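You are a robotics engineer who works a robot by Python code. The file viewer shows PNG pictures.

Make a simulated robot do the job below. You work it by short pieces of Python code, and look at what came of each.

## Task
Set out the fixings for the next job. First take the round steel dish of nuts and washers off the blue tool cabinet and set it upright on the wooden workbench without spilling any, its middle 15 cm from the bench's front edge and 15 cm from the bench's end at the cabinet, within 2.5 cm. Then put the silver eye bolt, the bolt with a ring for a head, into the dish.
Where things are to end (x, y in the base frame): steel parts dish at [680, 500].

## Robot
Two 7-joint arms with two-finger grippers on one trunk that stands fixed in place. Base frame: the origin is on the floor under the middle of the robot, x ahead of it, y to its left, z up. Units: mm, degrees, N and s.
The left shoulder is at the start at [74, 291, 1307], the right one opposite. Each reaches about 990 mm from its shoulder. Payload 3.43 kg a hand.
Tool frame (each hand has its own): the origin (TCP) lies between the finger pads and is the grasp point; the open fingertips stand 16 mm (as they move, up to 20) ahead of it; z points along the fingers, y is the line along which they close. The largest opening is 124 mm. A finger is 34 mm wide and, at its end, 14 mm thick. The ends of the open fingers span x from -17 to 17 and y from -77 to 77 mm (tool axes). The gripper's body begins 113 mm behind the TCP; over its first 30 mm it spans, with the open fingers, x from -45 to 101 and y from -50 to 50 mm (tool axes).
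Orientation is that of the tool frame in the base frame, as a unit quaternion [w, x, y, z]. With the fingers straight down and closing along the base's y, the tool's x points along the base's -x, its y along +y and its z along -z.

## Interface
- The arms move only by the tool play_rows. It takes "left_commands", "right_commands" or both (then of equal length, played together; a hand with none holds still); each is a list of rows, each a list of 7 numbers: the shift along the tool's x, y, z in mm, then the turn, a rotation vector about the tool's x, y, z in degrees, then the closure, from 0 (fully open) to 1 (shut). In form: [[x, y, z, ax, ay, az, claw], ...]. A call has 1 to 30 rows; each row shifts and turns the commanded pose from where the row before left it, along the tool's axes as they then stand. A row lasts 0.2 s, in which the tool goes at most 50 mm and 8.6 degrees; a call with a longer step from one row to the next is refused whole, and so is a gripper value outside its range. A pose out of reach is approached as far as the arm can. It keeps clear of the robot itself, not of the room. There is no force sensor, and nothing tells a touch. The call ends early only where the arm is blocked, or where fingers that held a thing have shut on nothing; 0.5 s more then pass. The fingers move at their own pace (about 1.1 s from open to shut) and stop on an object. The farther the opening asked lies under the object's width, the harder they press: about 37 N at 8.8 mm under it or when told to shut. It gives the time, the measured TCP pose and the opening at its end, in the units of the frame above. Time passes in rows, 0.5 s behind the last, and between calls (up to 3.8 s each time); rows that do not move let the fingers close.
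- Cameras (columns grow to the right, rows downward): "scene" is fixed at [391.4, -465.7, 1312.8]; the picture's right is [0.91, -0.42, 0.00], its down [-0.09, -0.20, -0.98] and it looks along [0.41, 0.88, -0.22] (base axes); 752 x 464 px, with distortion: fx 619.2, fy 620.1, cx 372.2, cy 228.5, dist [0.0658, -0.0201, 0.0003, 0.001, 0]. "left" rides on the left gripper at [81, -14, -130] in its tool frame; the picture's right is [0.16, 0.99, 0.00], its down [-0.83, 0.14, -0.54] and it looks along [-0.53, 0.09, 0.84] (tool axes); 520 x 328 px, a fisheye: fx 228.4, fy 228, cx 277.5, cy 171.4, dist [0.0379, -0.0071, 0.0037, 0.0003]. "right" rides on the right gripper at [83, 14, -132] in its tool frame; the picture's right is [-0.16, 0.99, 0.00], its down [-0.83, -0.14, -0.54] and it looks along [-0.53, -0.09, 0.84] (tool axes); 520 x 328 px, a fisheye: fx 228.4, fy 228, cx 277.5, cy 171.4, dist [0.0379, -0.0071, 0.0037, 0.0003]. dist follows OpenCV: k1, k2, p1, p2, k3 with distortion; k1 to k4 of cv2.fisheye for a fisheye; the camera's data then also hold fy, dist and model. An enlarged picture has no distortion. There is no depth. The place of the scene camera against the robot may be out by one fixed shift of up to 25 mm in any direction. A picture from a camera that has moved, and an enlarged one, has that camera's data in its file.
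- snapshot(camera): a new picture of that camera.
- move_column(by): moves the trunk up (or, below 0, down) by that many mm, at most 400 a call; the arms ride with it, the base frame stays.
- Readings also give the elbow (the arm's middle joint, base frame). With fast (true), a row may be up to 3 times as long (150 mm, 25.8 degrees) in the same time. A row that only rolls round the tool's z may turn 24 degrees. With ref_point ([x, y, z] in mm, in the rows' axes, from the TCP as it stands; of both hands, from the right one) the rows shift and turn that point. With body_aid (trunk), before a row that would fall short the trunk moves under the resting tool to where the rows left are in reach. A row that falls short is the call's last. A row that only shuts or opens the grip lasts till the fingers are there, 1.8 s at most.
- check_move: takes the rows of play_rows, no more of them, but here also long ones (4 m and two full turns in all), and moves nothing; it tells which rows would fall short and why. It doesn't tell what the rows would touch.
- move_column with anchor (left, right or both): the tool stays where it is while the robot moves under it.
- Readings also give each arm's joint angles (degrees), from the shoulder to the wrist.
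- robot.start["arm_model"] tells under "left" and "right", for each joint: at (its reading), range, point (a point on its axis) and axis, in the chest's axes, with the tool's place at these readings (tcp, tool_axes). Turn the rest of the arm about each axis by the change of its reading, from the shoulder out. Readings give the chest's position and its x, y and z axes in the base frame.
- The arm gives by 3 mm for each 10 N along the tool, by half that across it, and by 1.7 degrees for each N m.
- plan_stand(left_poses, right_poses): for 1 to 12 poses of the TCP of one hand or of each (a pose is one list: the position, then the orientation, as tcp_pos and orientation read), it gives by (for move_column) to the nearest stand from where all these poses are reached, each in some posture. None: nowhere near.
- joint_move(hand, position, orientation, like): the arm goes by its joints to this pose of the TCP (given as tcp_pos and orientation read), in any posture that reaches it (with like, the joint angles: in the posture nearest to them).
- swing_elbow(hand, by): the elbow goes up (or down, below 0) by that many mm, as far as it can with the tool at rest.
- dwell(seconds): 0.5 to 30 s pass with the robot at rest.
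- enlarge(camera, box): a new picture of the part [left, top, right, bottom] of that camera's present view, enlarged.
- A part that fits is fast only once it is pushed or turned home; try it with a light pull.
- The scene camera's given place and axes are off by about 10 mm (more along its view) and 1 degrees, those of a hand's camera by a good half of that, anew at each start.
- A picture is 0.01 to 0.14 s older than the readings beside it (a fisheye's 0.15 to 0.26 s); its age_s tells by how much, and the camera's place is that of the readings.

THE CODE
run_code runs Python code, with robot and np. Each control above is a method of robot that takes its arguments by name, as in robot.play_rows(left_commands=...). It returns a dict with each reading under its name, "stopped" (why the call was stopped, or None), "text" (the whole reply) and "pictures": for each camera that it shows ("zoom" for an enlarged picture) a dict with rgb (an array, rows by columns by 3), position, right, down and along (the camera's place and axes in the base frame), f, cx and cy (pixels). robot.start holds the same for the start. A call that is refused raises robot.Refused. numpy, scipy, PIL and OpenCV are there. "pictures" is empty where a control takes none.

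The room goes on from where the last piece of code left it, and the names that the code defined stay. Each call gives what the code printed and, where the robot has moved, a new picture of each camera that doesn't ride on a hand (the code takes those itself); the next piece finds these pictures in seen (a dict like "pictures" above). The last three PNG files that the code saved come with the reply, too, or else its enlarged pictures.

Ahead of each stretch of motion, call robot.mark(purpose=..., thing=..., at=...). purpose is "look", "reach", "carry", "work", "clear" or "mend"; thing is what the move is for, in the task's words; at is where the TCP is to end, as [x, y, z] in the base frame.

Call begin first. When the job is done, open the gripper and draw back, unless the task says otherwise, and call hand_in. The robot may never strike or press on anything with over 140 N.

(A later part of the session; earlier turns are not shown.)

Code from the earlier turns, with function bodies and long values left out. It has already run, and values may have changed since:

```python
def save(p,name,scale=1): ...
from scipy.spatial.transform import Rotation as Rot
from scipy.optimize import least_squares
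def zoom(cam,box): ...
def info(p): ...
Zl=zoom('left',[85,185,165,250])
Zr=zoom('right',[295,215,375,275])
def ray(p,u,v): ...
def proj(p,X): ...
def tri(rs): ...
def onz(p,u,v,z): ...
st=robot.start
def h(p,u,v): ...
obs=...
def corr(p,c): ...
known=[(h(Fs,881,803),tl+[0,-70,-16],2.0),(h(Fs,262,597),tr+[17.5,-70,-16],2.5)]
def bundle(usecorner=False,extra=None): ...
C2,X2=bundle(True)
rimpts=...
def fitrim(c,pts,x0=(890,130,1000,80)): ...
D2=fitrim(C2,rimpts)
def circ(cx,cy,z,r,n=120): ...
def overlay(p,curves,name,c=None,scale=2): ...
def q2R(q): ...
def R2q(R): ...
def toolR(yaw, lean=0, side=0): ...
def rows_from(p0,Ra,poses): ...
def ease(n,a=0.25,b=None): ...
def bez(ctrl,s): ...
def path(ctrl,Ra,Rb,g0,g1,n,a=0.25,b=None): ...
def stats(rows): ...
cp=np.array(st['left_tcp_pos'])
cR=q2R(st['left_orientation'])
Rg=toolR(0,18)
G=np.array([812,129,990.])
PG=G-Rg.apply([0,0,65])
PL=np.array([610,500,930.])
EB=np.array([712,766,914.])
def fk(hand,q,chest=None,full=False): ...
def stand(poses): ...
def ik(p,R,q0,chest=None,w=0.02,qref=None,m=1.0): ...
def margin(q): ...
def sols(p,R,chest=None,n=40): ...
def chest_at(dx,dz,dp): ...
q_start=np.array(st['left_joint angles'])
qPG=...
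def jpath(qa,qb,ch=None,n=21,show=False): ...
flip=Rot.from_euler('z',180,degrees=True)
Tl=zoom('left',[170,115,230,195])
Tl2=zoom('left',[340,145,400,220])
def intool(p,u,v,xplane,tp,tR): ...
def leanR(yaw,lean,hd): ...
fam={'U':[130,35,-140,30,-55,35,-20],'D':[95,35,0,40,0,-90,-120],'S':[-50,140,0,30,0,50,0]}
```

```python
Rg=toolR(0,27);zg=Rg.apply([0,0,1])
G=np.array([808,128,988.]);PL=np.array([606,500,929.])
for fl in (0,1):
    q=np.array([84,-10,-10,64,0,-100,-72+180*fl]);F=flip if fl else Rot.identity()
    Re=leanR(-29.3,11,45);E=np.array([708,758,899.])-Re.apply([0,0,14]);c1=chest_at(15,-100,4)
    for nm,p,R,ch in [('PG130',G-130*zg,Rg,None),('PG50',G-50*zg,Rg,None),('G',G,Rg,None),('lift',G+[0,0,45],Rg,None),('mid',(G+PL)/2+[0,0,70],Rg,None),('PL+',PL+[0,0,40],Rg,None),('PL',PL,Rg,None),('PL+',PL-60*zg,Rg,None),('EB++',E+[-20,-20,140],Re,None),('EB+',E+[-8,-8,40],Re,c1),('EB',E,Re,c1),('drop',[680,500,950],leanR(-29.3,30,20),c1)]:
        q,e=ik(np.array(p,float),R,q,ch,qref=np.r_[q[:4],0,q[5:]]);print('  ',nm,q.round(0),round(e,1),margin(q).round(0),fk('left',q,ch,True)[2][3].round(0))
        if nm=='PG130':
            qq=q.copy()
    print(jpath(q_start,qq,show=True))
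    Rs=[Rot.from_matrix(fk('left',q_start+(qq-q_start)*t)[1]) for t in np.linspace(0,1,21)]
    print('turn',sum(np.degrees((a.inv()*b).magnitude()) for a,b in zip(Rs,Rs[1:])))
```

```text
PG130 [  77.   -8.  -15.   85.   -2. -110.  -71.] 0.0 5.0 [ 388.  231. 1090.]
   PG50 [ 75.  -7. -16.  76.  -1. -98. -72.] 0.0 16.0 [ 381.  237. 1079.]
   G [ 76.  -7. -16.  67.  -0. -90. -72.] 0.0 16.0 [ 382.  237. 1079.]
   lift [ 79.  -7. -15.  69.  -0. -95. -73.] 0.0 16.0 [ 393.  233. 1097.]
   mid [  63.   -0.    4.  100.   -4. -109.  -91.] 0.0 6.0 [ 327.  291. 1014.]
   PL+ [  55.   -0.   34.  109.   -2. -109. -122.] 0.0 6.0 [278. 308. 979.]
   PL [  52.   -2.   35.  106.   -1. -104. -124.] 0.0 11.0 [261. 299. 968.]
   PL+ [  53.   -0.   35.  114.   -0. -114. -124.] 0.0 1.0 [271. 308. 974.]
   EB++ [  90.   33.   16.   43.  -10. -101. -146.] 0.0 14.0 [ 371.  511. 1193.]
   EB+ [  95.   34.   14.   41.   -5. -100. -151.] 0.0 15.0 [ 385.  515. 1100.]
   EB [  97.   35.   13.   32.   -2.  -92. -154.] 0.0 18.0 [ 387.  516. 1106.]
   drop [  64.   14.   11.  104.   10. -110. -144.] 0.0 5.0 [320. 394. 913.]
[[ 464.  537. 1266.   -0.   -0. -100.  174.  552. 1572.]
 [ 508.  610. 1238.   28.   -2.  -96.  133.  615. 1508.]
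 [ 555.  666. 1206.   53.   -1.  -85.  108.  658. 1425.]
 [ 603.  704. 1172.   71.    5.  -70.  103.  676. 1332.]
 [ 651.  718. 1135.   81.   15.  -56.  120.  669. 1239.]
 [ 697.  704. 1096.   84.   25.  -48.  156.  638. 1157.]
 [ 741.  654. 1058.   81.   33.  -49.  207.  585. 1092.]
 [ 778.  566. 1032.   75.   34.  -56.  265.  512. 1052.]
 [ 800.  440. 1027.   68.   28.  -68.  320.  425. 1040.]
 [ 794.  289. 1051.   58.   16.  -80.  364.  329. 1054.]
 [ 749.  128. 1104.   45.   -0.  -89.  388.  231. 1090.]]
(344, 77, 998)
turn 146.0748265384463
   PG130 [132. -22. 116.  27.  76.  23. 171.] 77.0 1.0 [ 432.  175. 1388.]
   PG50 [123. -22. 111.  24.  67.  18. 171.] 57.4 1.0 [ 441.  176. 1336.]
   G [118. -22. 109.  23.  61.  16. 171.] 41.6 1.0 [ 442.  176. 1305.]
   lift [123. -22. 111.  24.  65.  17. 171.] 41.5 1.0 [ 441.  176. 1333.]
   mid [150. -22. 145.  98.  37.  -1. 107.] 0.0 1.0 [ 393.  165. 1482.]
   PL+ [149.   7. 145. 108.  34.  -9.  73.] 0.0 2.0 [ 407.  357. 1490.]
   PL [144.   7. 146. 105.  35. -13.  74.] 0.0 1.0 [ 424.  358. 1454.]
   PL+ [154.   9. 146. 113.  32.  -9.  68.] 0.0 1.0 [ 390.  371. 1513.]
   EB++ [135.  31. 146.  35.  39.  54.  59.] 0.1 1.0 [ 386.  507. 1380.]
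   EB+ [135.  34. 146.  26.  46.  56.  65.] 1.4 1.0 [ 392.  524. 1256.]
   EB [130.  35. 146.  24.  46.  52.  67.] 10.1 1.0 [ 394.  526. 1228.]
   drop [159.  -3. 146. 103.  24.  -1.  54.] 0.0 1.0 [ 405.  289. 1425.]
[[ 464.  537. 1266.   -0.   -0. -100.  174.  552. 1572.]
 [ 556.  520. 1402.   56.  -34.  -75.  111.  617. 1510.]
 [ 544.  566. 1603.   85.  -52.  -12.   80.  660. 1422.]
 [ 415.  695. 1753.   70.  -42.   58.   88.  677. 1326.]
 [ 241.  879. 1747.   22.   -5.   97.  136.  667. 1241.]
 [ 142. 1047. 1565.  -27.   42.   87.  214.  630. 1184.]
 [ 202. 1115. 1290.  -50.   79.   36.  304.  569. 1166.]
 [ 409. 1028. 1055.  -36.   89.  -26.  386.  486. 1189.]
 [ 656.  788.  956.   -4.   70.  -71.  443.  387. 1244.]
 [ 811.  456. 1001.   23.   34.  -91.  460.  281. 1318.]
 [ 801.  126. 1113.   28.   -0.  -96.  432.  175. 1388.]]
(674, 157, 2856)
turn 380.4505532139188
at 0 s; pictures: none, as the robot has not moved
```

```python
A=G-125*zg
qA,e=ik(A,Rg,[77,-8,-15,85,-2,-110,-71]);print(A,qA.round(1),e)
robot.mark(purpose='reach',thing='round steel dish of nuts and washers',at=[float(v) for v in G])
try:
    r=robot.joint_move(hand='left',position=[float(v) for v in A],orientation=R2q(Rg),like=[float(v) for v in qA])
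    print(r['text'])
    L1=robot.snapshot(camera='left')['pictures']['left'];L1['cam']='left';save(L1,'l1.png',2)
except robot.Refused as ex:
    print('refused',ex)
```

```text
[ 751.25118753  128.         1099.37581552] [  77.2   -7.7  -15.4   84.9   -2.1 -109.7  -70.8] 7.155994330752343e-05
clock: 10.0
left_tcp_pos: [750.9, 127.9, 1098.7]
left_orientation: [0.166, 0.689, 0.686, 0.166]
left_width: 124.1
left_joint angles: [76.7, -8.0, -14.5, 85.4, -4.6, -109.6, -69.4]
left_elbow: [385.9, 230.7, 1085.1]
right_tcp_pos: [353.7, 33.0, 1323.3]
right_orientation: [0.001, 0.001, 1.0, 0.0]
right_width: 123.5
right_joint angles: [169.6, 0.0, -87.5, 98.0, -81.9, 52.6, -166.7]
right_elbow: [306.4, -258.9, 1611.0]
trunk travel left (down, up): [-462.0, 129.0]
chest position: [56.0, 0.9, 1314.8]
chest axes: [[0.8945, 0.0, -0.447], [0.0, 1.0, -0.0001], [0.447, 0.0001, 0.8945]]
at 10 s; pictures: scene, l1.png
```

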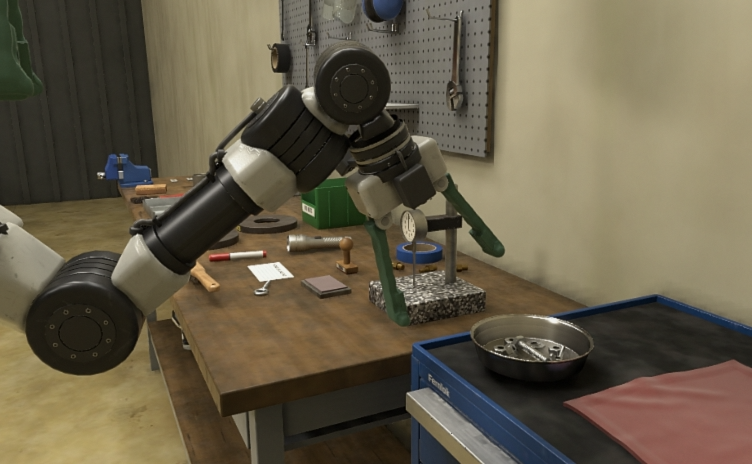

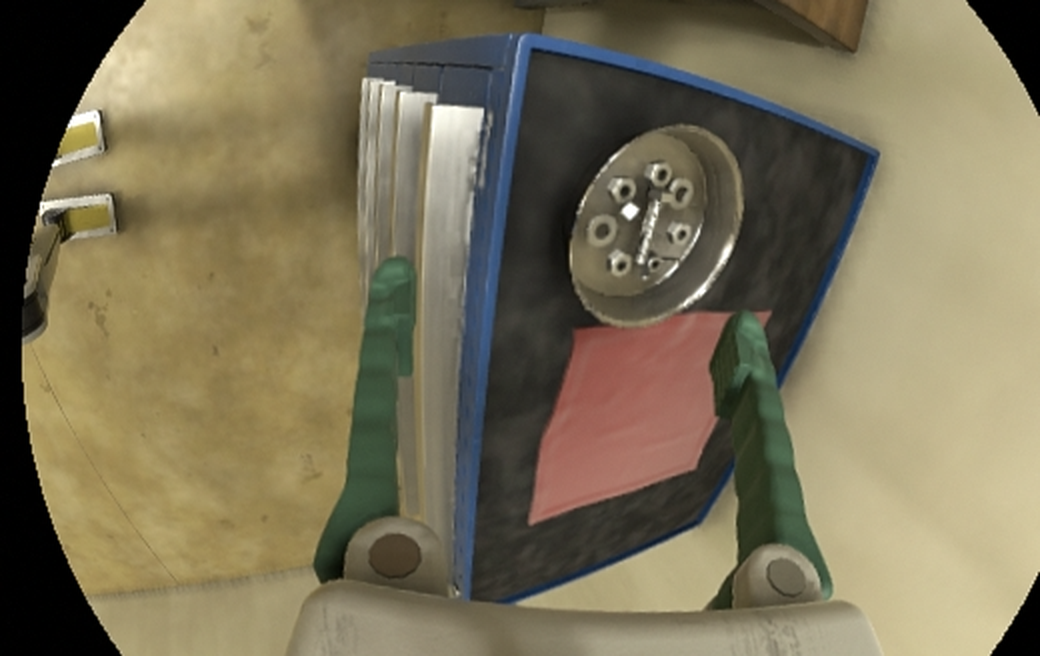

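```python
r1=r;t1=np.array(r1['left_tcp_pos']);R1=q2R(r1['left_orientation'])
def zoom(cam,box):
    p=robot.enlarge(camera=cam,box=box)['pictures']['zoom'];p['cam']=cam;return p
F1=zoom('scene',[330,170,610,390]);Z1=zoom('left',[270,55,385,170]);Fr1=zoom('right',[260,190,380,290])
tips=[t1+R1.apply([xx,yy,16]) for xx in (-12,0,12) for yy in (-77,-70,-63,63,70,77)]
overlay(F1,[circ(*D2),tips],'zs.png',C2);overlay(Z1,[circ(*D2)],'zl.png',C2);overlay(Fr1,[circ(*D2),tips],'zr.png',C2)
```

```text
at 10 s; pictures: zs.png, zl.png, zr.png
```

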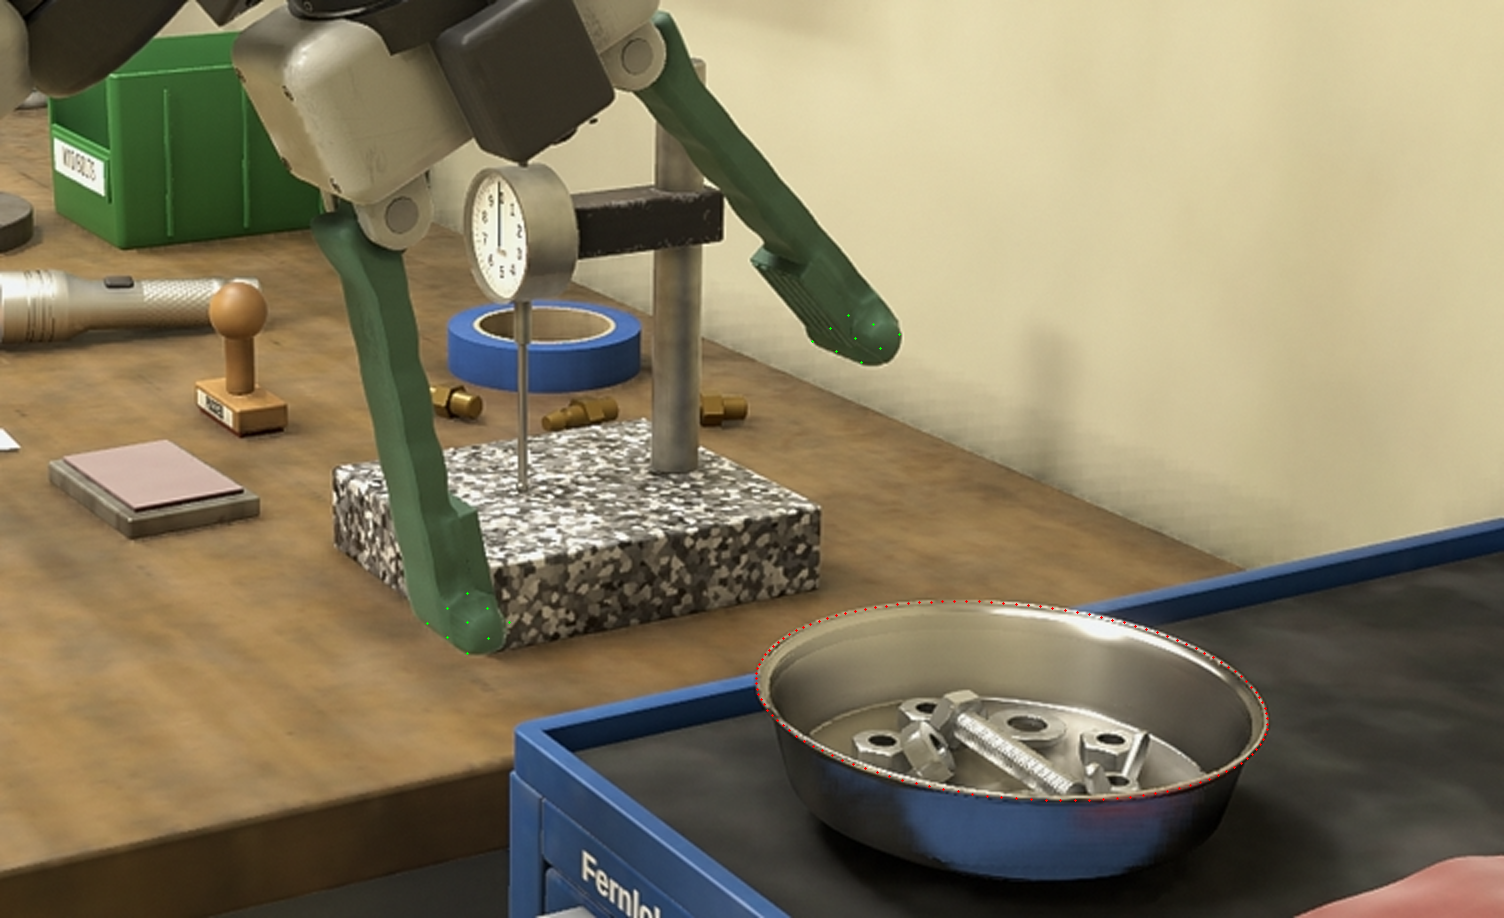

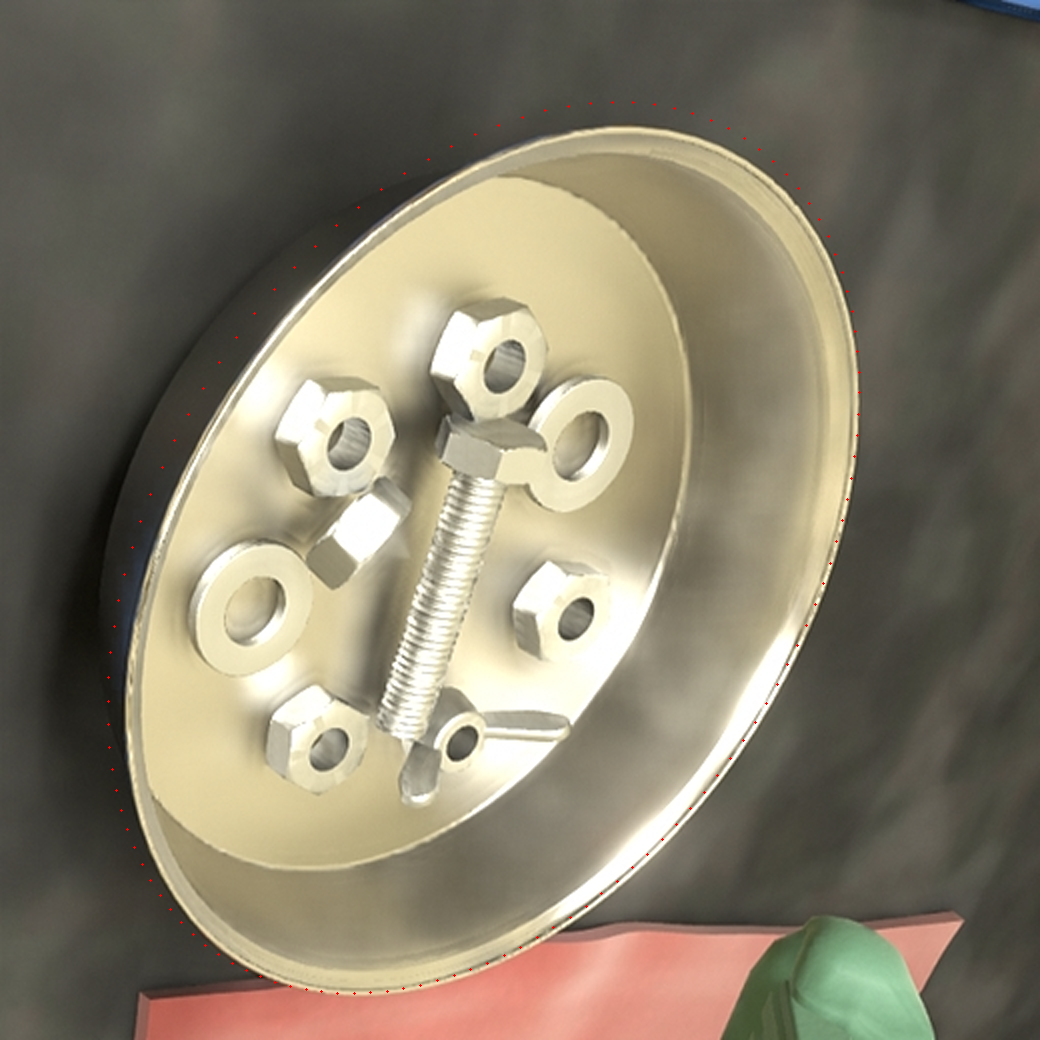

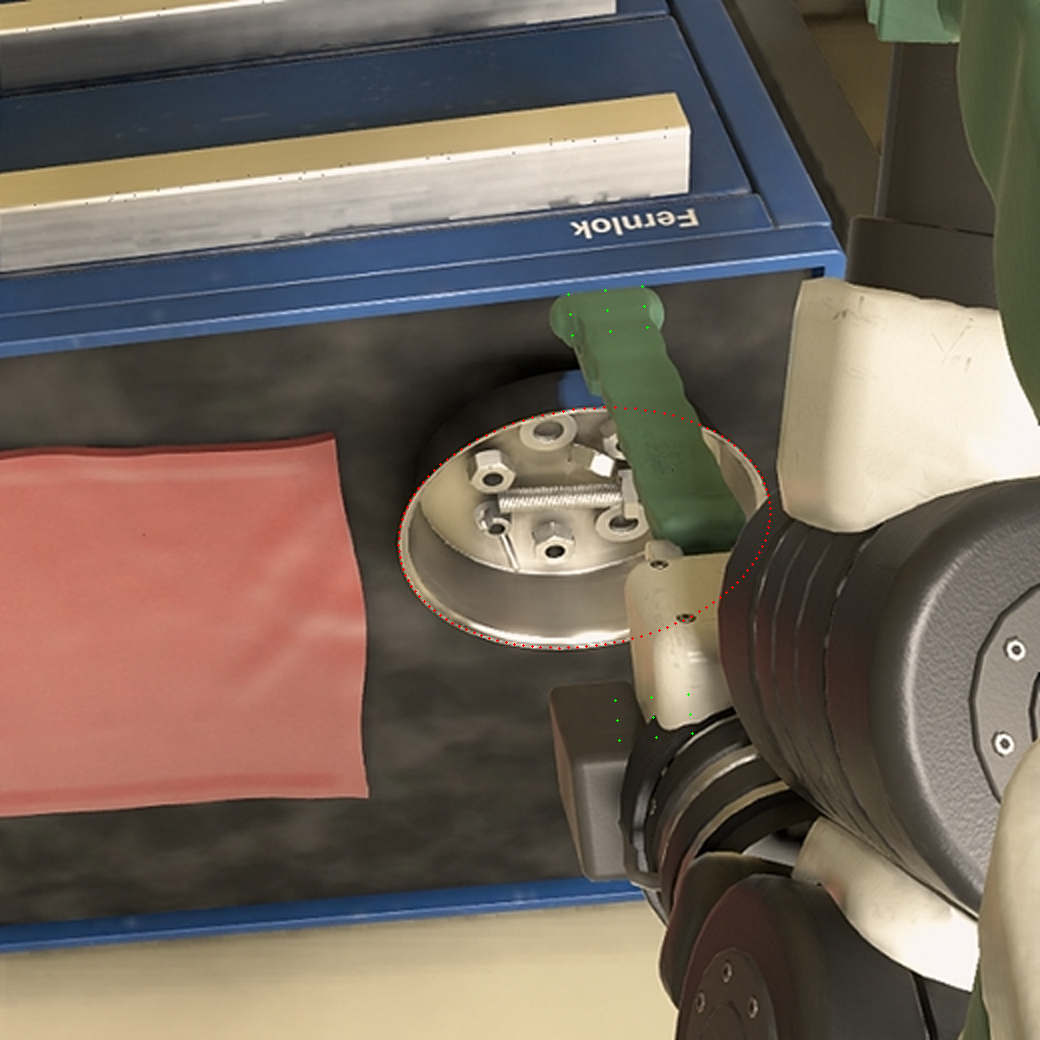

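```python
for n,uv in {'nA':(349,444),'nB':(505,367),'wa':(580,445),'nC':(576,619),'cl1':(140,998),'cl2':(963,920)}.items(): obs[n].append(h(Z1,*uv))
for n,uv in {'cabin':(530,47),'cl3':(529,524),'cl4':(695,468),'handle':(432,105)}.items(): obs[n].append(h(L1,*uv))
obs['nD']=[(Zl,247,200),(Zr,162,217),h(Z1,329,748)]
obs['wb']=[(Zl,285,178),(Zr,204,181),h(Z1,256,611)]
known.append((h(Fr1,607,316),t1+R1.apply([0,-69.5,10]),1.5))
def bundle2(cornersig=3.0,verbose=True):
    names=list(obs)
    X0=np.array([tri([ray(corr(o[0],C2),o[1],o[2]) for o in obs[n]])[0] for n in names])
    def res(x):
        c=x[:18];pv=x[18:21];X=dict(zip(names,x[21:].reshape(-1,3)));r=[]
        cache={}
        def cp(p):
            if id(p) not in cache: cache[id(p)]=corr(p,c)
            return cache[id(p)]
        for n in names:
            for p,u,v in obs[n]:
                o,d=ray(cp(p),u,v); e=X[n]-o
                r+=list(np.cross(e,d)/np.hypot(0.6,(0.003 if 'model' in p else 0.001)*np.linalg.norm(e)))
        kn=known+[(o,t+R.apply(pv*s),0.7) for o,t,R,s in pivots]
        for (p,u,v),Y,s in kn:
            o,d=ray(cp(p),u,v); r+=list(np.cross(Y-o,d)/s)
        r+=list(c[:3]/10)+list(c[3:6]/0.7)
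        for i in (1,2): r+=list(c[6*i:6*i+3]/[3.5,3.5,7])+list(c[6*i+3:6*i+6]/0.4)
        r.append((pv[0]-14)/1.5)
        zb=X['bc'][2]+1
        for n,dz in (('cNR',0.7),('cFL',0.7),('cFR',0.7),('cNL',0.7),('bin',0),('gr1',0)): r.append((X[n][2]-dz-zb)/1.0)
        zc=np.mean([X[n][2] for n in ('cl1','cl2','cl3','cl4')])
        for n in ('cl1','cl2','cl3','cl4'): r.append((X[n][2]-zc)/1.0)
        r+=list((X['bc'][:2]-[531,351])/cornersig)
        return np.array(r)
    s=least_squares(res,np.r_[C2,14,45,-95,X0.ravel()],loss='soft_l1')
    print('cost',s.cost); print(s.x[:18].reshape(3,6).round(2),s.x[18:21].round(1))
    X=dict(zip(names,s.x[21:].reshape(-1,3)))
    if verbose:
        for n in names: print(n,X[n].round(1),tri([ray(corr(p,s.x[:18]),u,v) for p,u,v in obs[n]])[1])
    return s.x[:18],X,s.x[18:21]
pivots=[(h(F1,401,216),t1,R1,np.array([-1,-1,1])),(h(F1,637,57),t1,R1,np.array([-1,1,1])),(h(L1,395,554),t1,R1,np.array([1,-1,1])),(h(L1,785,577),t1,R1,np.array([1,1,1]))]
C3,X3,PV=bundle2()
rimpts.append((Z1,[(u/2-.25,v/2-.25) for u,v in [(633,126),(750,158),(830,260),(859,400),(830,570),(740,755),(600,900),(480,968),(350,993),(230,957),(150,845),(125,710),(150,560),(230,395),(350,250),(490,158)]]))
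D3=fitrim(C3,rimpts)
overlay(F1,[circ(*D3),tips],'zs.png',C3);overlay(Z1,[circ(*D3),circ(D3[0],D3[1],D3[2]-29,63.5),circ(D3[0],D3[1],D3[2]-3,71)],'zl.png',C3)
```

```text
cost 18.758640245794012
[[ -6.78  -3.12   5.74  -0.76  -0.02   0.75]
 [ -8.    -0.66 -14.12  -0.12   0.18  -0.13]
 [ -4.74   3.01   0.21   0.16   0.36  -0.63]] [  13.1   38.2 -101.7]
ring [690.  731.  900.9] [0.7, 0.5, 0.3]
tip [724.8 793.6 901.1] [0.7, 0.6, 1.2]
cNR [785.4 806.4 897.8] [0.3, 0.7, 0.6]
cFL [712.9 936.3 897.6] [0.8, 1.0, 0.7]
cFR [789.7 933.2 897.9] [0.1, 0.1]
cNL [708.7 808.  897.8] [0.2, 0.2]
bhole [594.3 715.1 937.5] [0.1, 0.1, 0.2]
ball [908.4 799.8 959.2] [0.5, 0.3, 0.5]
bc [529.8 351.4 896.1] [0.5, 0.3, 0.7]
bcl [529.7 351.1 860.5] [0.4, 0.3, 0.4]
cl1 [849.9  33.3 960.8] [0.7, 0.6, 1.0, 0.9]
cl2 [1118.7   24.7  961.6] [0.2, 0.2, 0.4, 0.1]
cl3 [ 848.2 -231.9  960.7] [0.9, 0.2, 0.9]
cl4 [1116.4 -240.2  960.8] [0.3, 0.9, 1.1]
cabin [776.8 230.8 966.2] [0.2, 0.3, 0.5]
cabback [1225.4  232.1  954. ] [0.5, 0.5]
handle [735.3 189.6 922.7] [1.2, 0.8, 0.7, 0.3]
nA [853.3 151.6 978.4] [0.2, 0.5, 1.0, 0.5]
nB [880.7 165.1 978.7] [0.1, 0.5, 1.1, 0.8]
wa [909.8 151.1 972.8] [0.4, 0.6, 0.7, 0.4]
nC [916.9 120.7 978.2] [0.3, 0.3, 0.2, 0.2]
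bin [ 993.6 1213.4  897.3] [0.5, 0.5]
gr1 [871.3 445.8 897.1] [0.3, 0.3]
gr2 [1038.6  443.9  936. ] [0.4, 0.4]
nD [865.3  96.5 978.9] [0.5, 0.1, 0.6]
wb [846.1 121.  973.3] [0.2, 0.2, 0.3]
[881.7 128.9 997.7  75.4] 0.65
at 10 s; pictures: zs.png, zl.png
```

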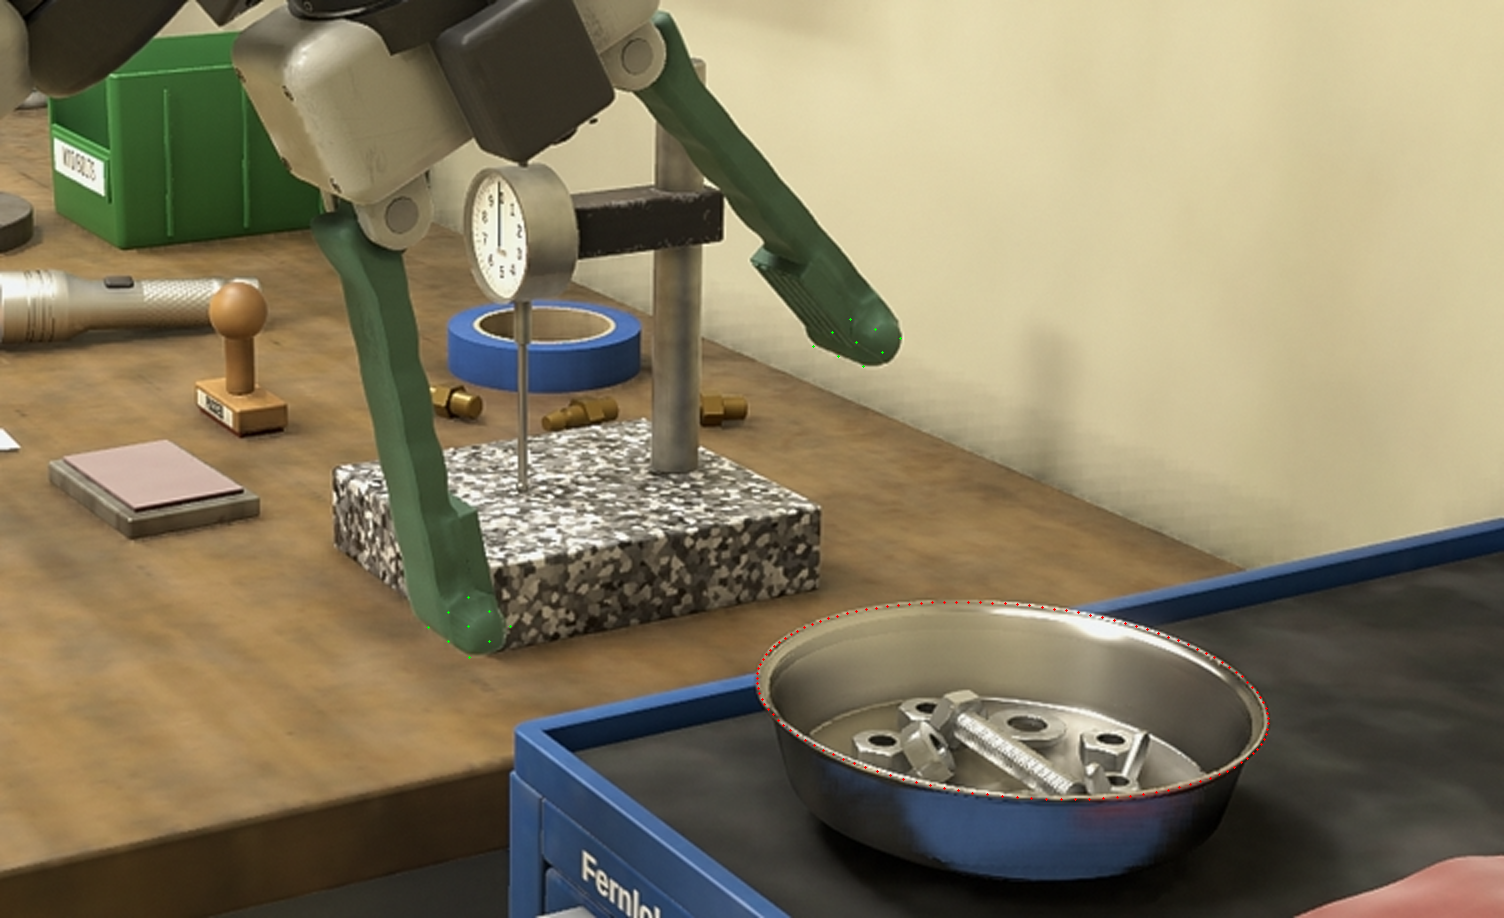

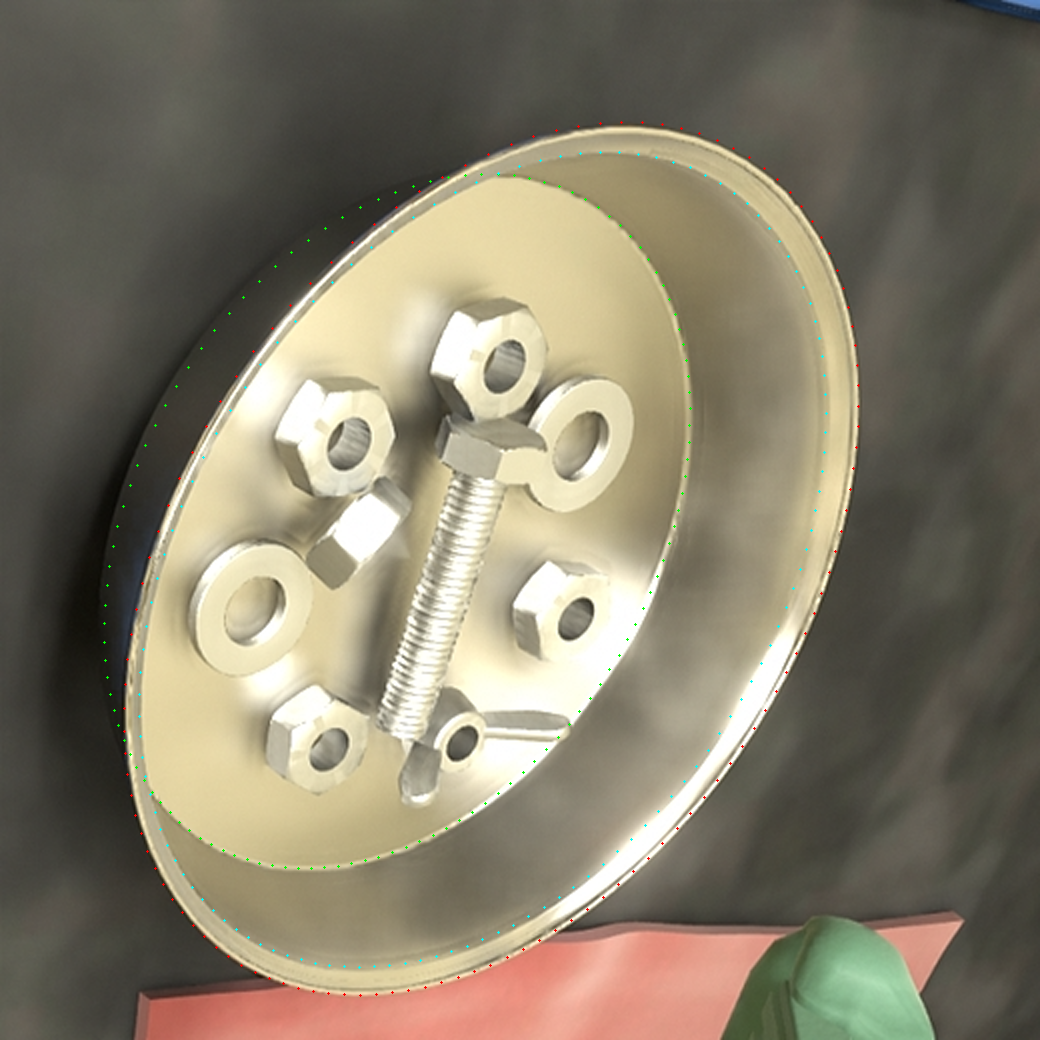

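```python
print([intool(corr(F1,C3),u/2,v/2,-10,t1,R1) for u,v in ((460,516),(468,585),(782,258),(836,315))])
cp,cR=A.copy(),Rg
G=np.array([809,129,991.]);PG=G-50*zg;PL=np.array([607.3,500,932.])
ps=path([cp,PG],cR,Rg,0,0.8,6,0.35)
more=[(G,Rg,.8),(G+[0,0,45],Rg,.8),((G+PL)/2+[0,0,65],Rg,.8),(PL+[0,0,35],Rg,.8),(PL,Rg,.8),(PL+[-12,0,45],Rg,.8)]
ck=robot.check_move(left_commands=rows_from(cp,cR,ps+more));print(ck['text'])
rows=rows_from(cp,cR,ps);stats(rows)
r2=robot.play_rows(left_commands=rows);print(r2['text']);cp=PG.copy()
t2=np.array(r2['left_tcp_pos']);R2=q2R(r2['left_orientation'])
F2=zoom('scene',[400,235,610,390]);Z2=zoom('left',[235,70,395,230]);L2=robot.snapshot(camera='left')['pictures']['left'];L2['cam']='left'
overlay(F2,[circ(*D3),[t2,t2+R2.apply([0,0,16])]],'zs.png',C3);overlay(Z2,[circ(*D3),[t2,t2+R2.apply([0,0,16])]],'zl.png',C3)
```

```text
[array([-10. , -60.4, -19.2]), array([-10. , -67.3,  -0.6]), array([-10. ,  54.6, -26. ]), array([-10. ,  62.7,  -1.2])]
every row is in reach
6 rows; max step 18.6 0.0
clock: 11.5
left_tcp_pos: [786.3, 127.1, 1034.3]
left_orientation: [0.166, 0.689, 0.685, 0.168]
left_width: 25.4
left_joint angles: [75.4, -6.9, -15.1, 75.8, -5.1, -98.5, -68.6]
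left_elbow: [382.2, 236.7, 1077.6]
right_tcp_pos: [353.7, 32.9, 1323.3]
right_orientation: [0.001, 0.0, 1.0, 0.0]
right_width: 123.5
right_joint angles: [169.6, 0.0, -87.5, 98.0, -81.9, 52.6, -166.7]
right_elbow: [306.4, -258.9, 1611.0]
left joints allow a turn about the tool's z of: [170.0, -310.0]
trunk travel left (down, up): [-462.0, 129.0]
chest position: [56.0, 0.7, 1314.8]
chest axes: [[0.8945, 0.0, -0.447], [0.0, 1.0, 0.0], [0.447, 0.0, 0.8945]]
at 12 s; pictures: scene, zs.png, zl.png
```

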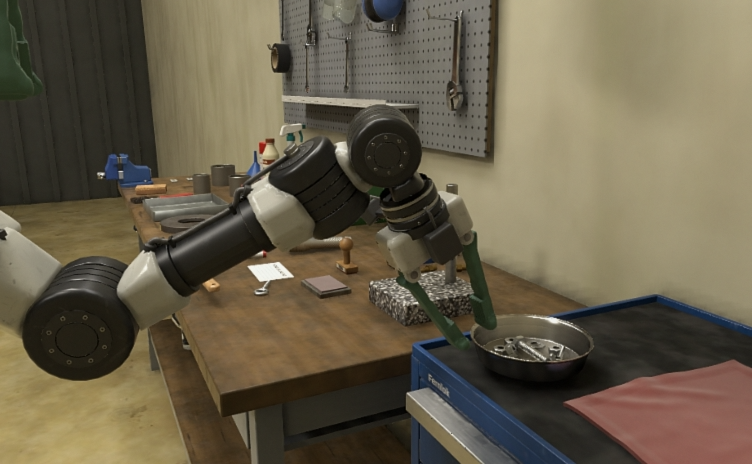

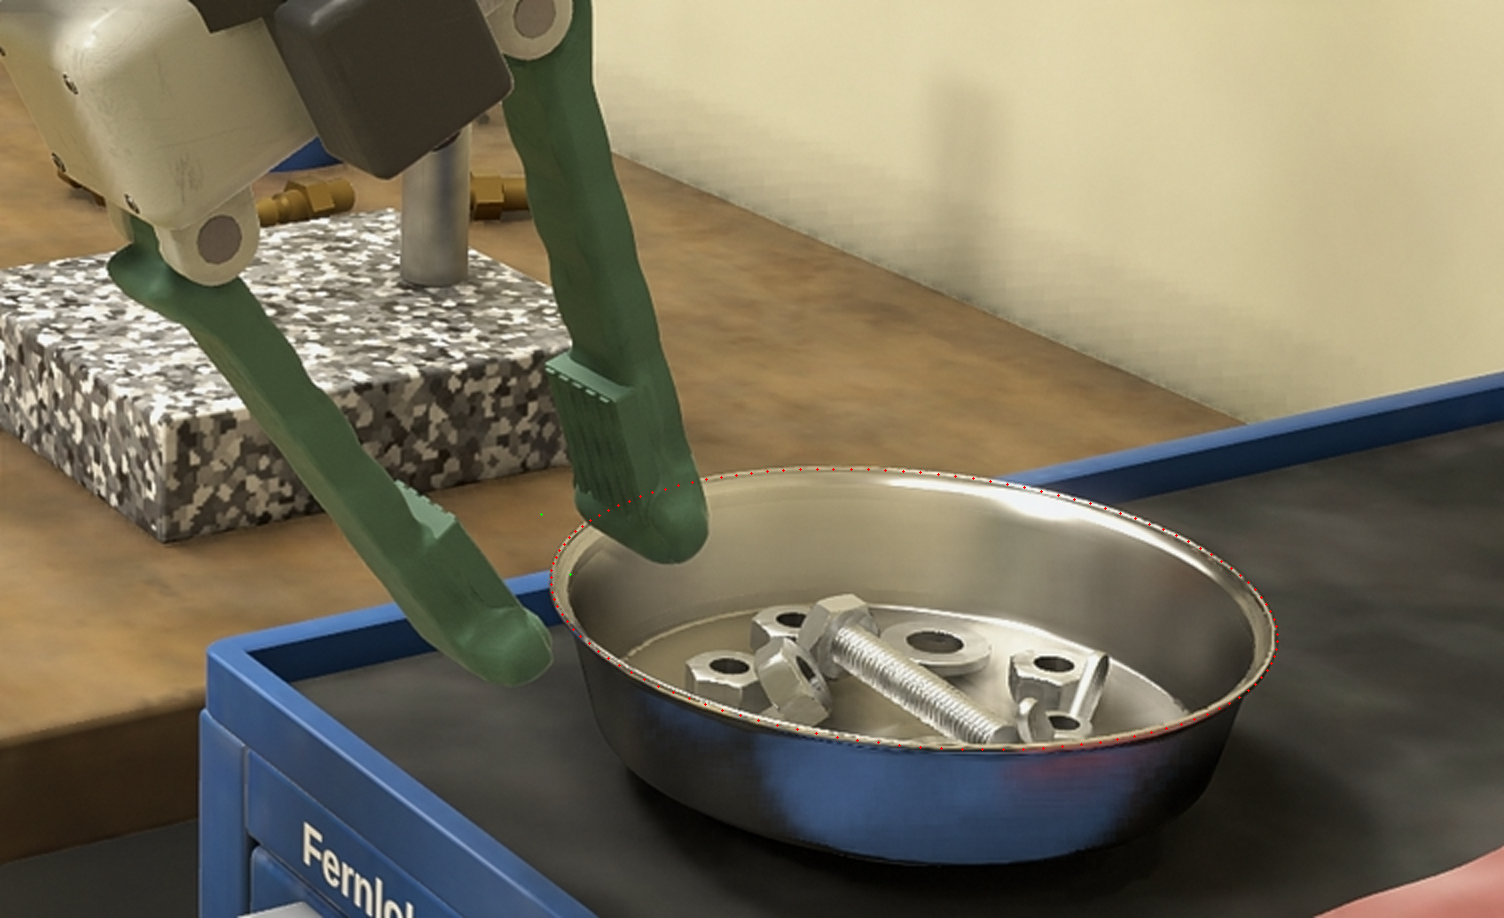

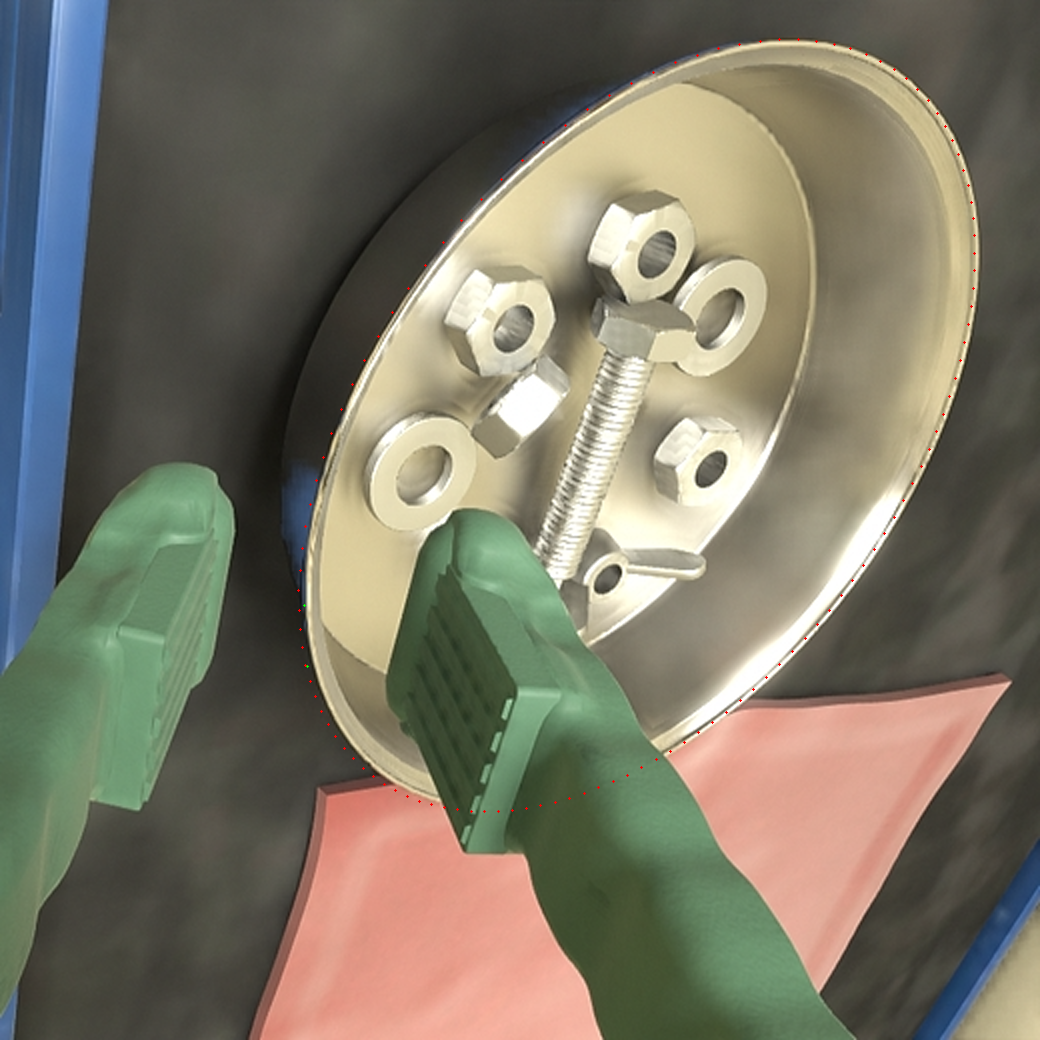

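```python
def tri_tool(os,c,t,R):
    Xw,e=tri([ray(corr(p,c),u,v) for p,u,v in os]);return R.inv().apply(Xw-t).round(1),e
for nm,a,b in [('in top +',(547,362),(517,687)),('in top -',(616,403),(468,852)),('in low +',(577,485),(446,574)),('out top +',(398,480),(165,637)),('out top -',(457,516),(139,808))]:
    print(nm,tri_tool([h(F2,*a),h(Z2,*b)],C3,t2,R2))
print([intool(corr(F2,C3),u/2,v/2,xp,t2,R2) for u,v,xp in ((616,403,-11),(640,497,-11),(547,362,11),(577,485,11),(457,516,-11),(520,603,-11),(668,564,-12),(648,535,-16),(708,520,-12),(530,682,-12),(551,650,-12),(220,238,-13.1),(535,14,-13.1))])
print([intool(corr(Z2,C3),u/2,v/2,xp,t2,R2) for u,v,xp in ((517,687,11),(446,574,11),(165,637,11),(207,543,11),(455,515,16.5),(215,475,16.5))])
Ft=zoom('scene',[435,285,515,355]);save(Ft,'zs.png',2)
Zt=zoom('left',[245,130,325,205]);save(Zt,'zl.png',2)
```

```text
in top + (array([ 13.5,  20.9, -19.3]), [0.2, 0.2])
in top - (array([-11.3,  21.2, -19.1]), [0.9, 0.9])
in low + (array([12.4, 15.6,  8.6]), [1.0, 1.0])
out top + (array([ 12.7, -19.4, -18.5]), [0.2, 0.2])
out top - (array([-10.9, -19.6, -19.9]), [0.4, 0.4])
[array([-11. ,  20.5, -18.3]), array([-11. ,  16.6,   3.3]), array([ 11. ,  19.8, -20.8]), array([11. , 14.2,  7.9]), array([-11. , -20. , -19.8]), array([-11. , -16.2,   6. ]), array([-12. ,  15.5,  19.9]), array([-16. ,  12.6,   8.1]), array([-12. ,  27.5,  17.4]), array([-12. , -22.1,  22. ]), array([-12. , -15.1,  19. ]), array([ -13.1,  -38.1, -102.7]), array([ -13.1,   38.2, -102.4])]
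[array([ 11. ,  22.6, -15.5]), array([11. , 17.2, 10.5]), array([ 11. , -19.1, -16. ]), array([ 11. , -15.1,   8.8]), array([16.5, 18. , 17.6]), array([ 16.5, -15.2,  18.1])]
at 12 s; pictures: zs.png, zl.png
```

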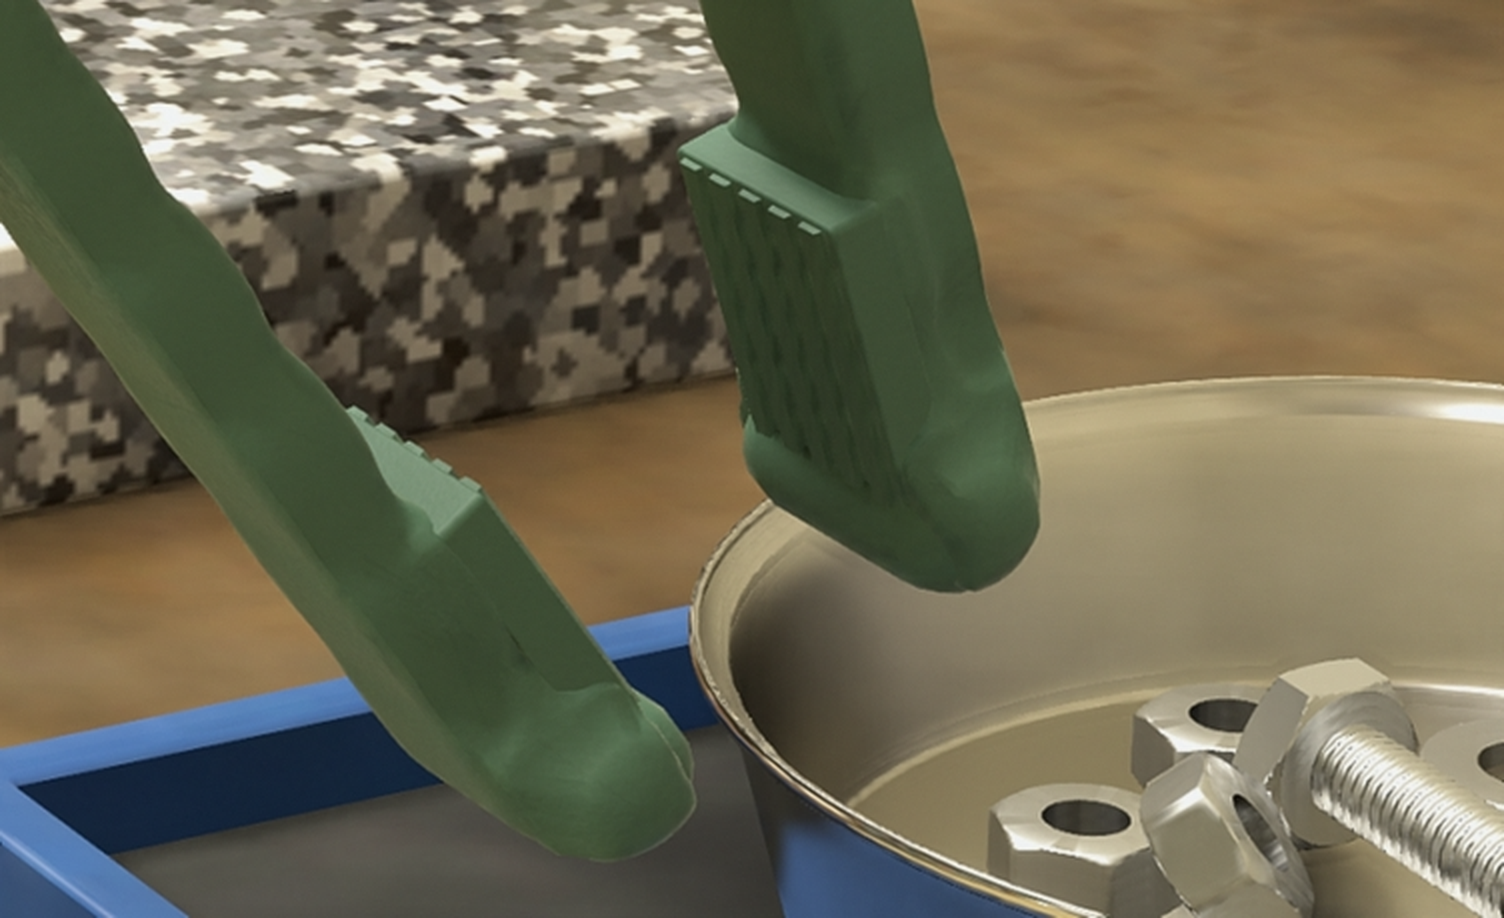

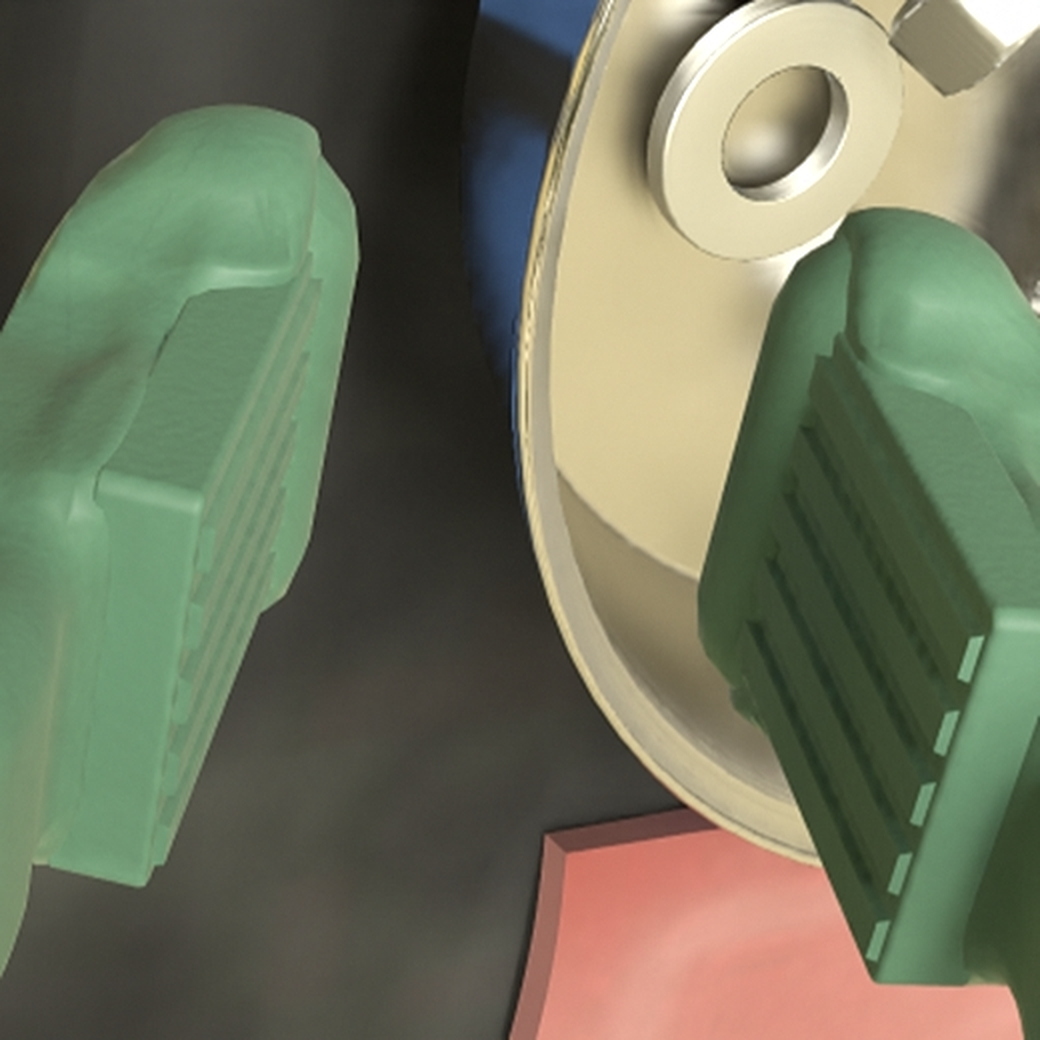

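```python
def cur(r): return np.array(r['left_tcp_pos']),q2R(r['left_orientation'])
Rg=toolR(0,33);zg=Rg.apply([0,0,1])
pinch=np.array([816.0,128.9,977.5]);G=pinch-13*zg;print(G)
ps=path([t2,G+[-9,0,28],G],R2,Rg,0.8,0.87,6,0.35)
rows=rows_from(t2,R2,ps)+[[0,0,0,0,0,0,0.87],[0,0,0,0,0,0,1.0]];stats(rows)
robot.mark(purpose='reach',thing='round steel dish of nuts and washers',at=[float(v) for v in G])
r3=robot.play_rows(left_commands=rows);print(r3['text'])
t3,R3=cur(r3)
F3=zoom('scene',[420,260,620,395]);Z3=zoom('left',[235,70,405,240])
overlay(F3,[circ(*D3)],'zs.png',C3);overlay(Z3,[circ(*D3)],'zl.png',C3)
```

```text
[808.91969254 128.9        988.40271738]
8 rows; max step 13.2 1.5
clock: 13.7
left_tcp_pos: [809.4, 130.1, 989.8]
left_orientation: [0.198, 0.676, 0.682, 0.196]
left_width: 3.2
left_joint angles: [72.6, -4.4, -18.6, 72.5, -4.3, -86.8, -66.1]
left_elbow: [370.8, 252.2, 1064.0]
right_tcp_pos: [353.8, 32.9, 1323.3]
right_orientation: [0.001, 0.001, 1.0, 0.0]
right_width: 123.5
right_joint angles: [169.6, 0.0, -87.5, 98.0, -81.9, 52.6, -166.7]
right_elbow: [306.4, -258.9, 1611.0]
left joints allow a turn about the tool's z of: [250.0, -160.0]
trunk travel left (down, up): [-462.0, 129.0]
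chest position: [56.1, 0.8, 1314.8]
chest axes: [[0.8945, 0.0, -0.4471], [0.0, 1.0, 0.0], [0.4471, 0.0, 0.8945]]
at 14 s; pictures: scene, zs.png, zl.png
```

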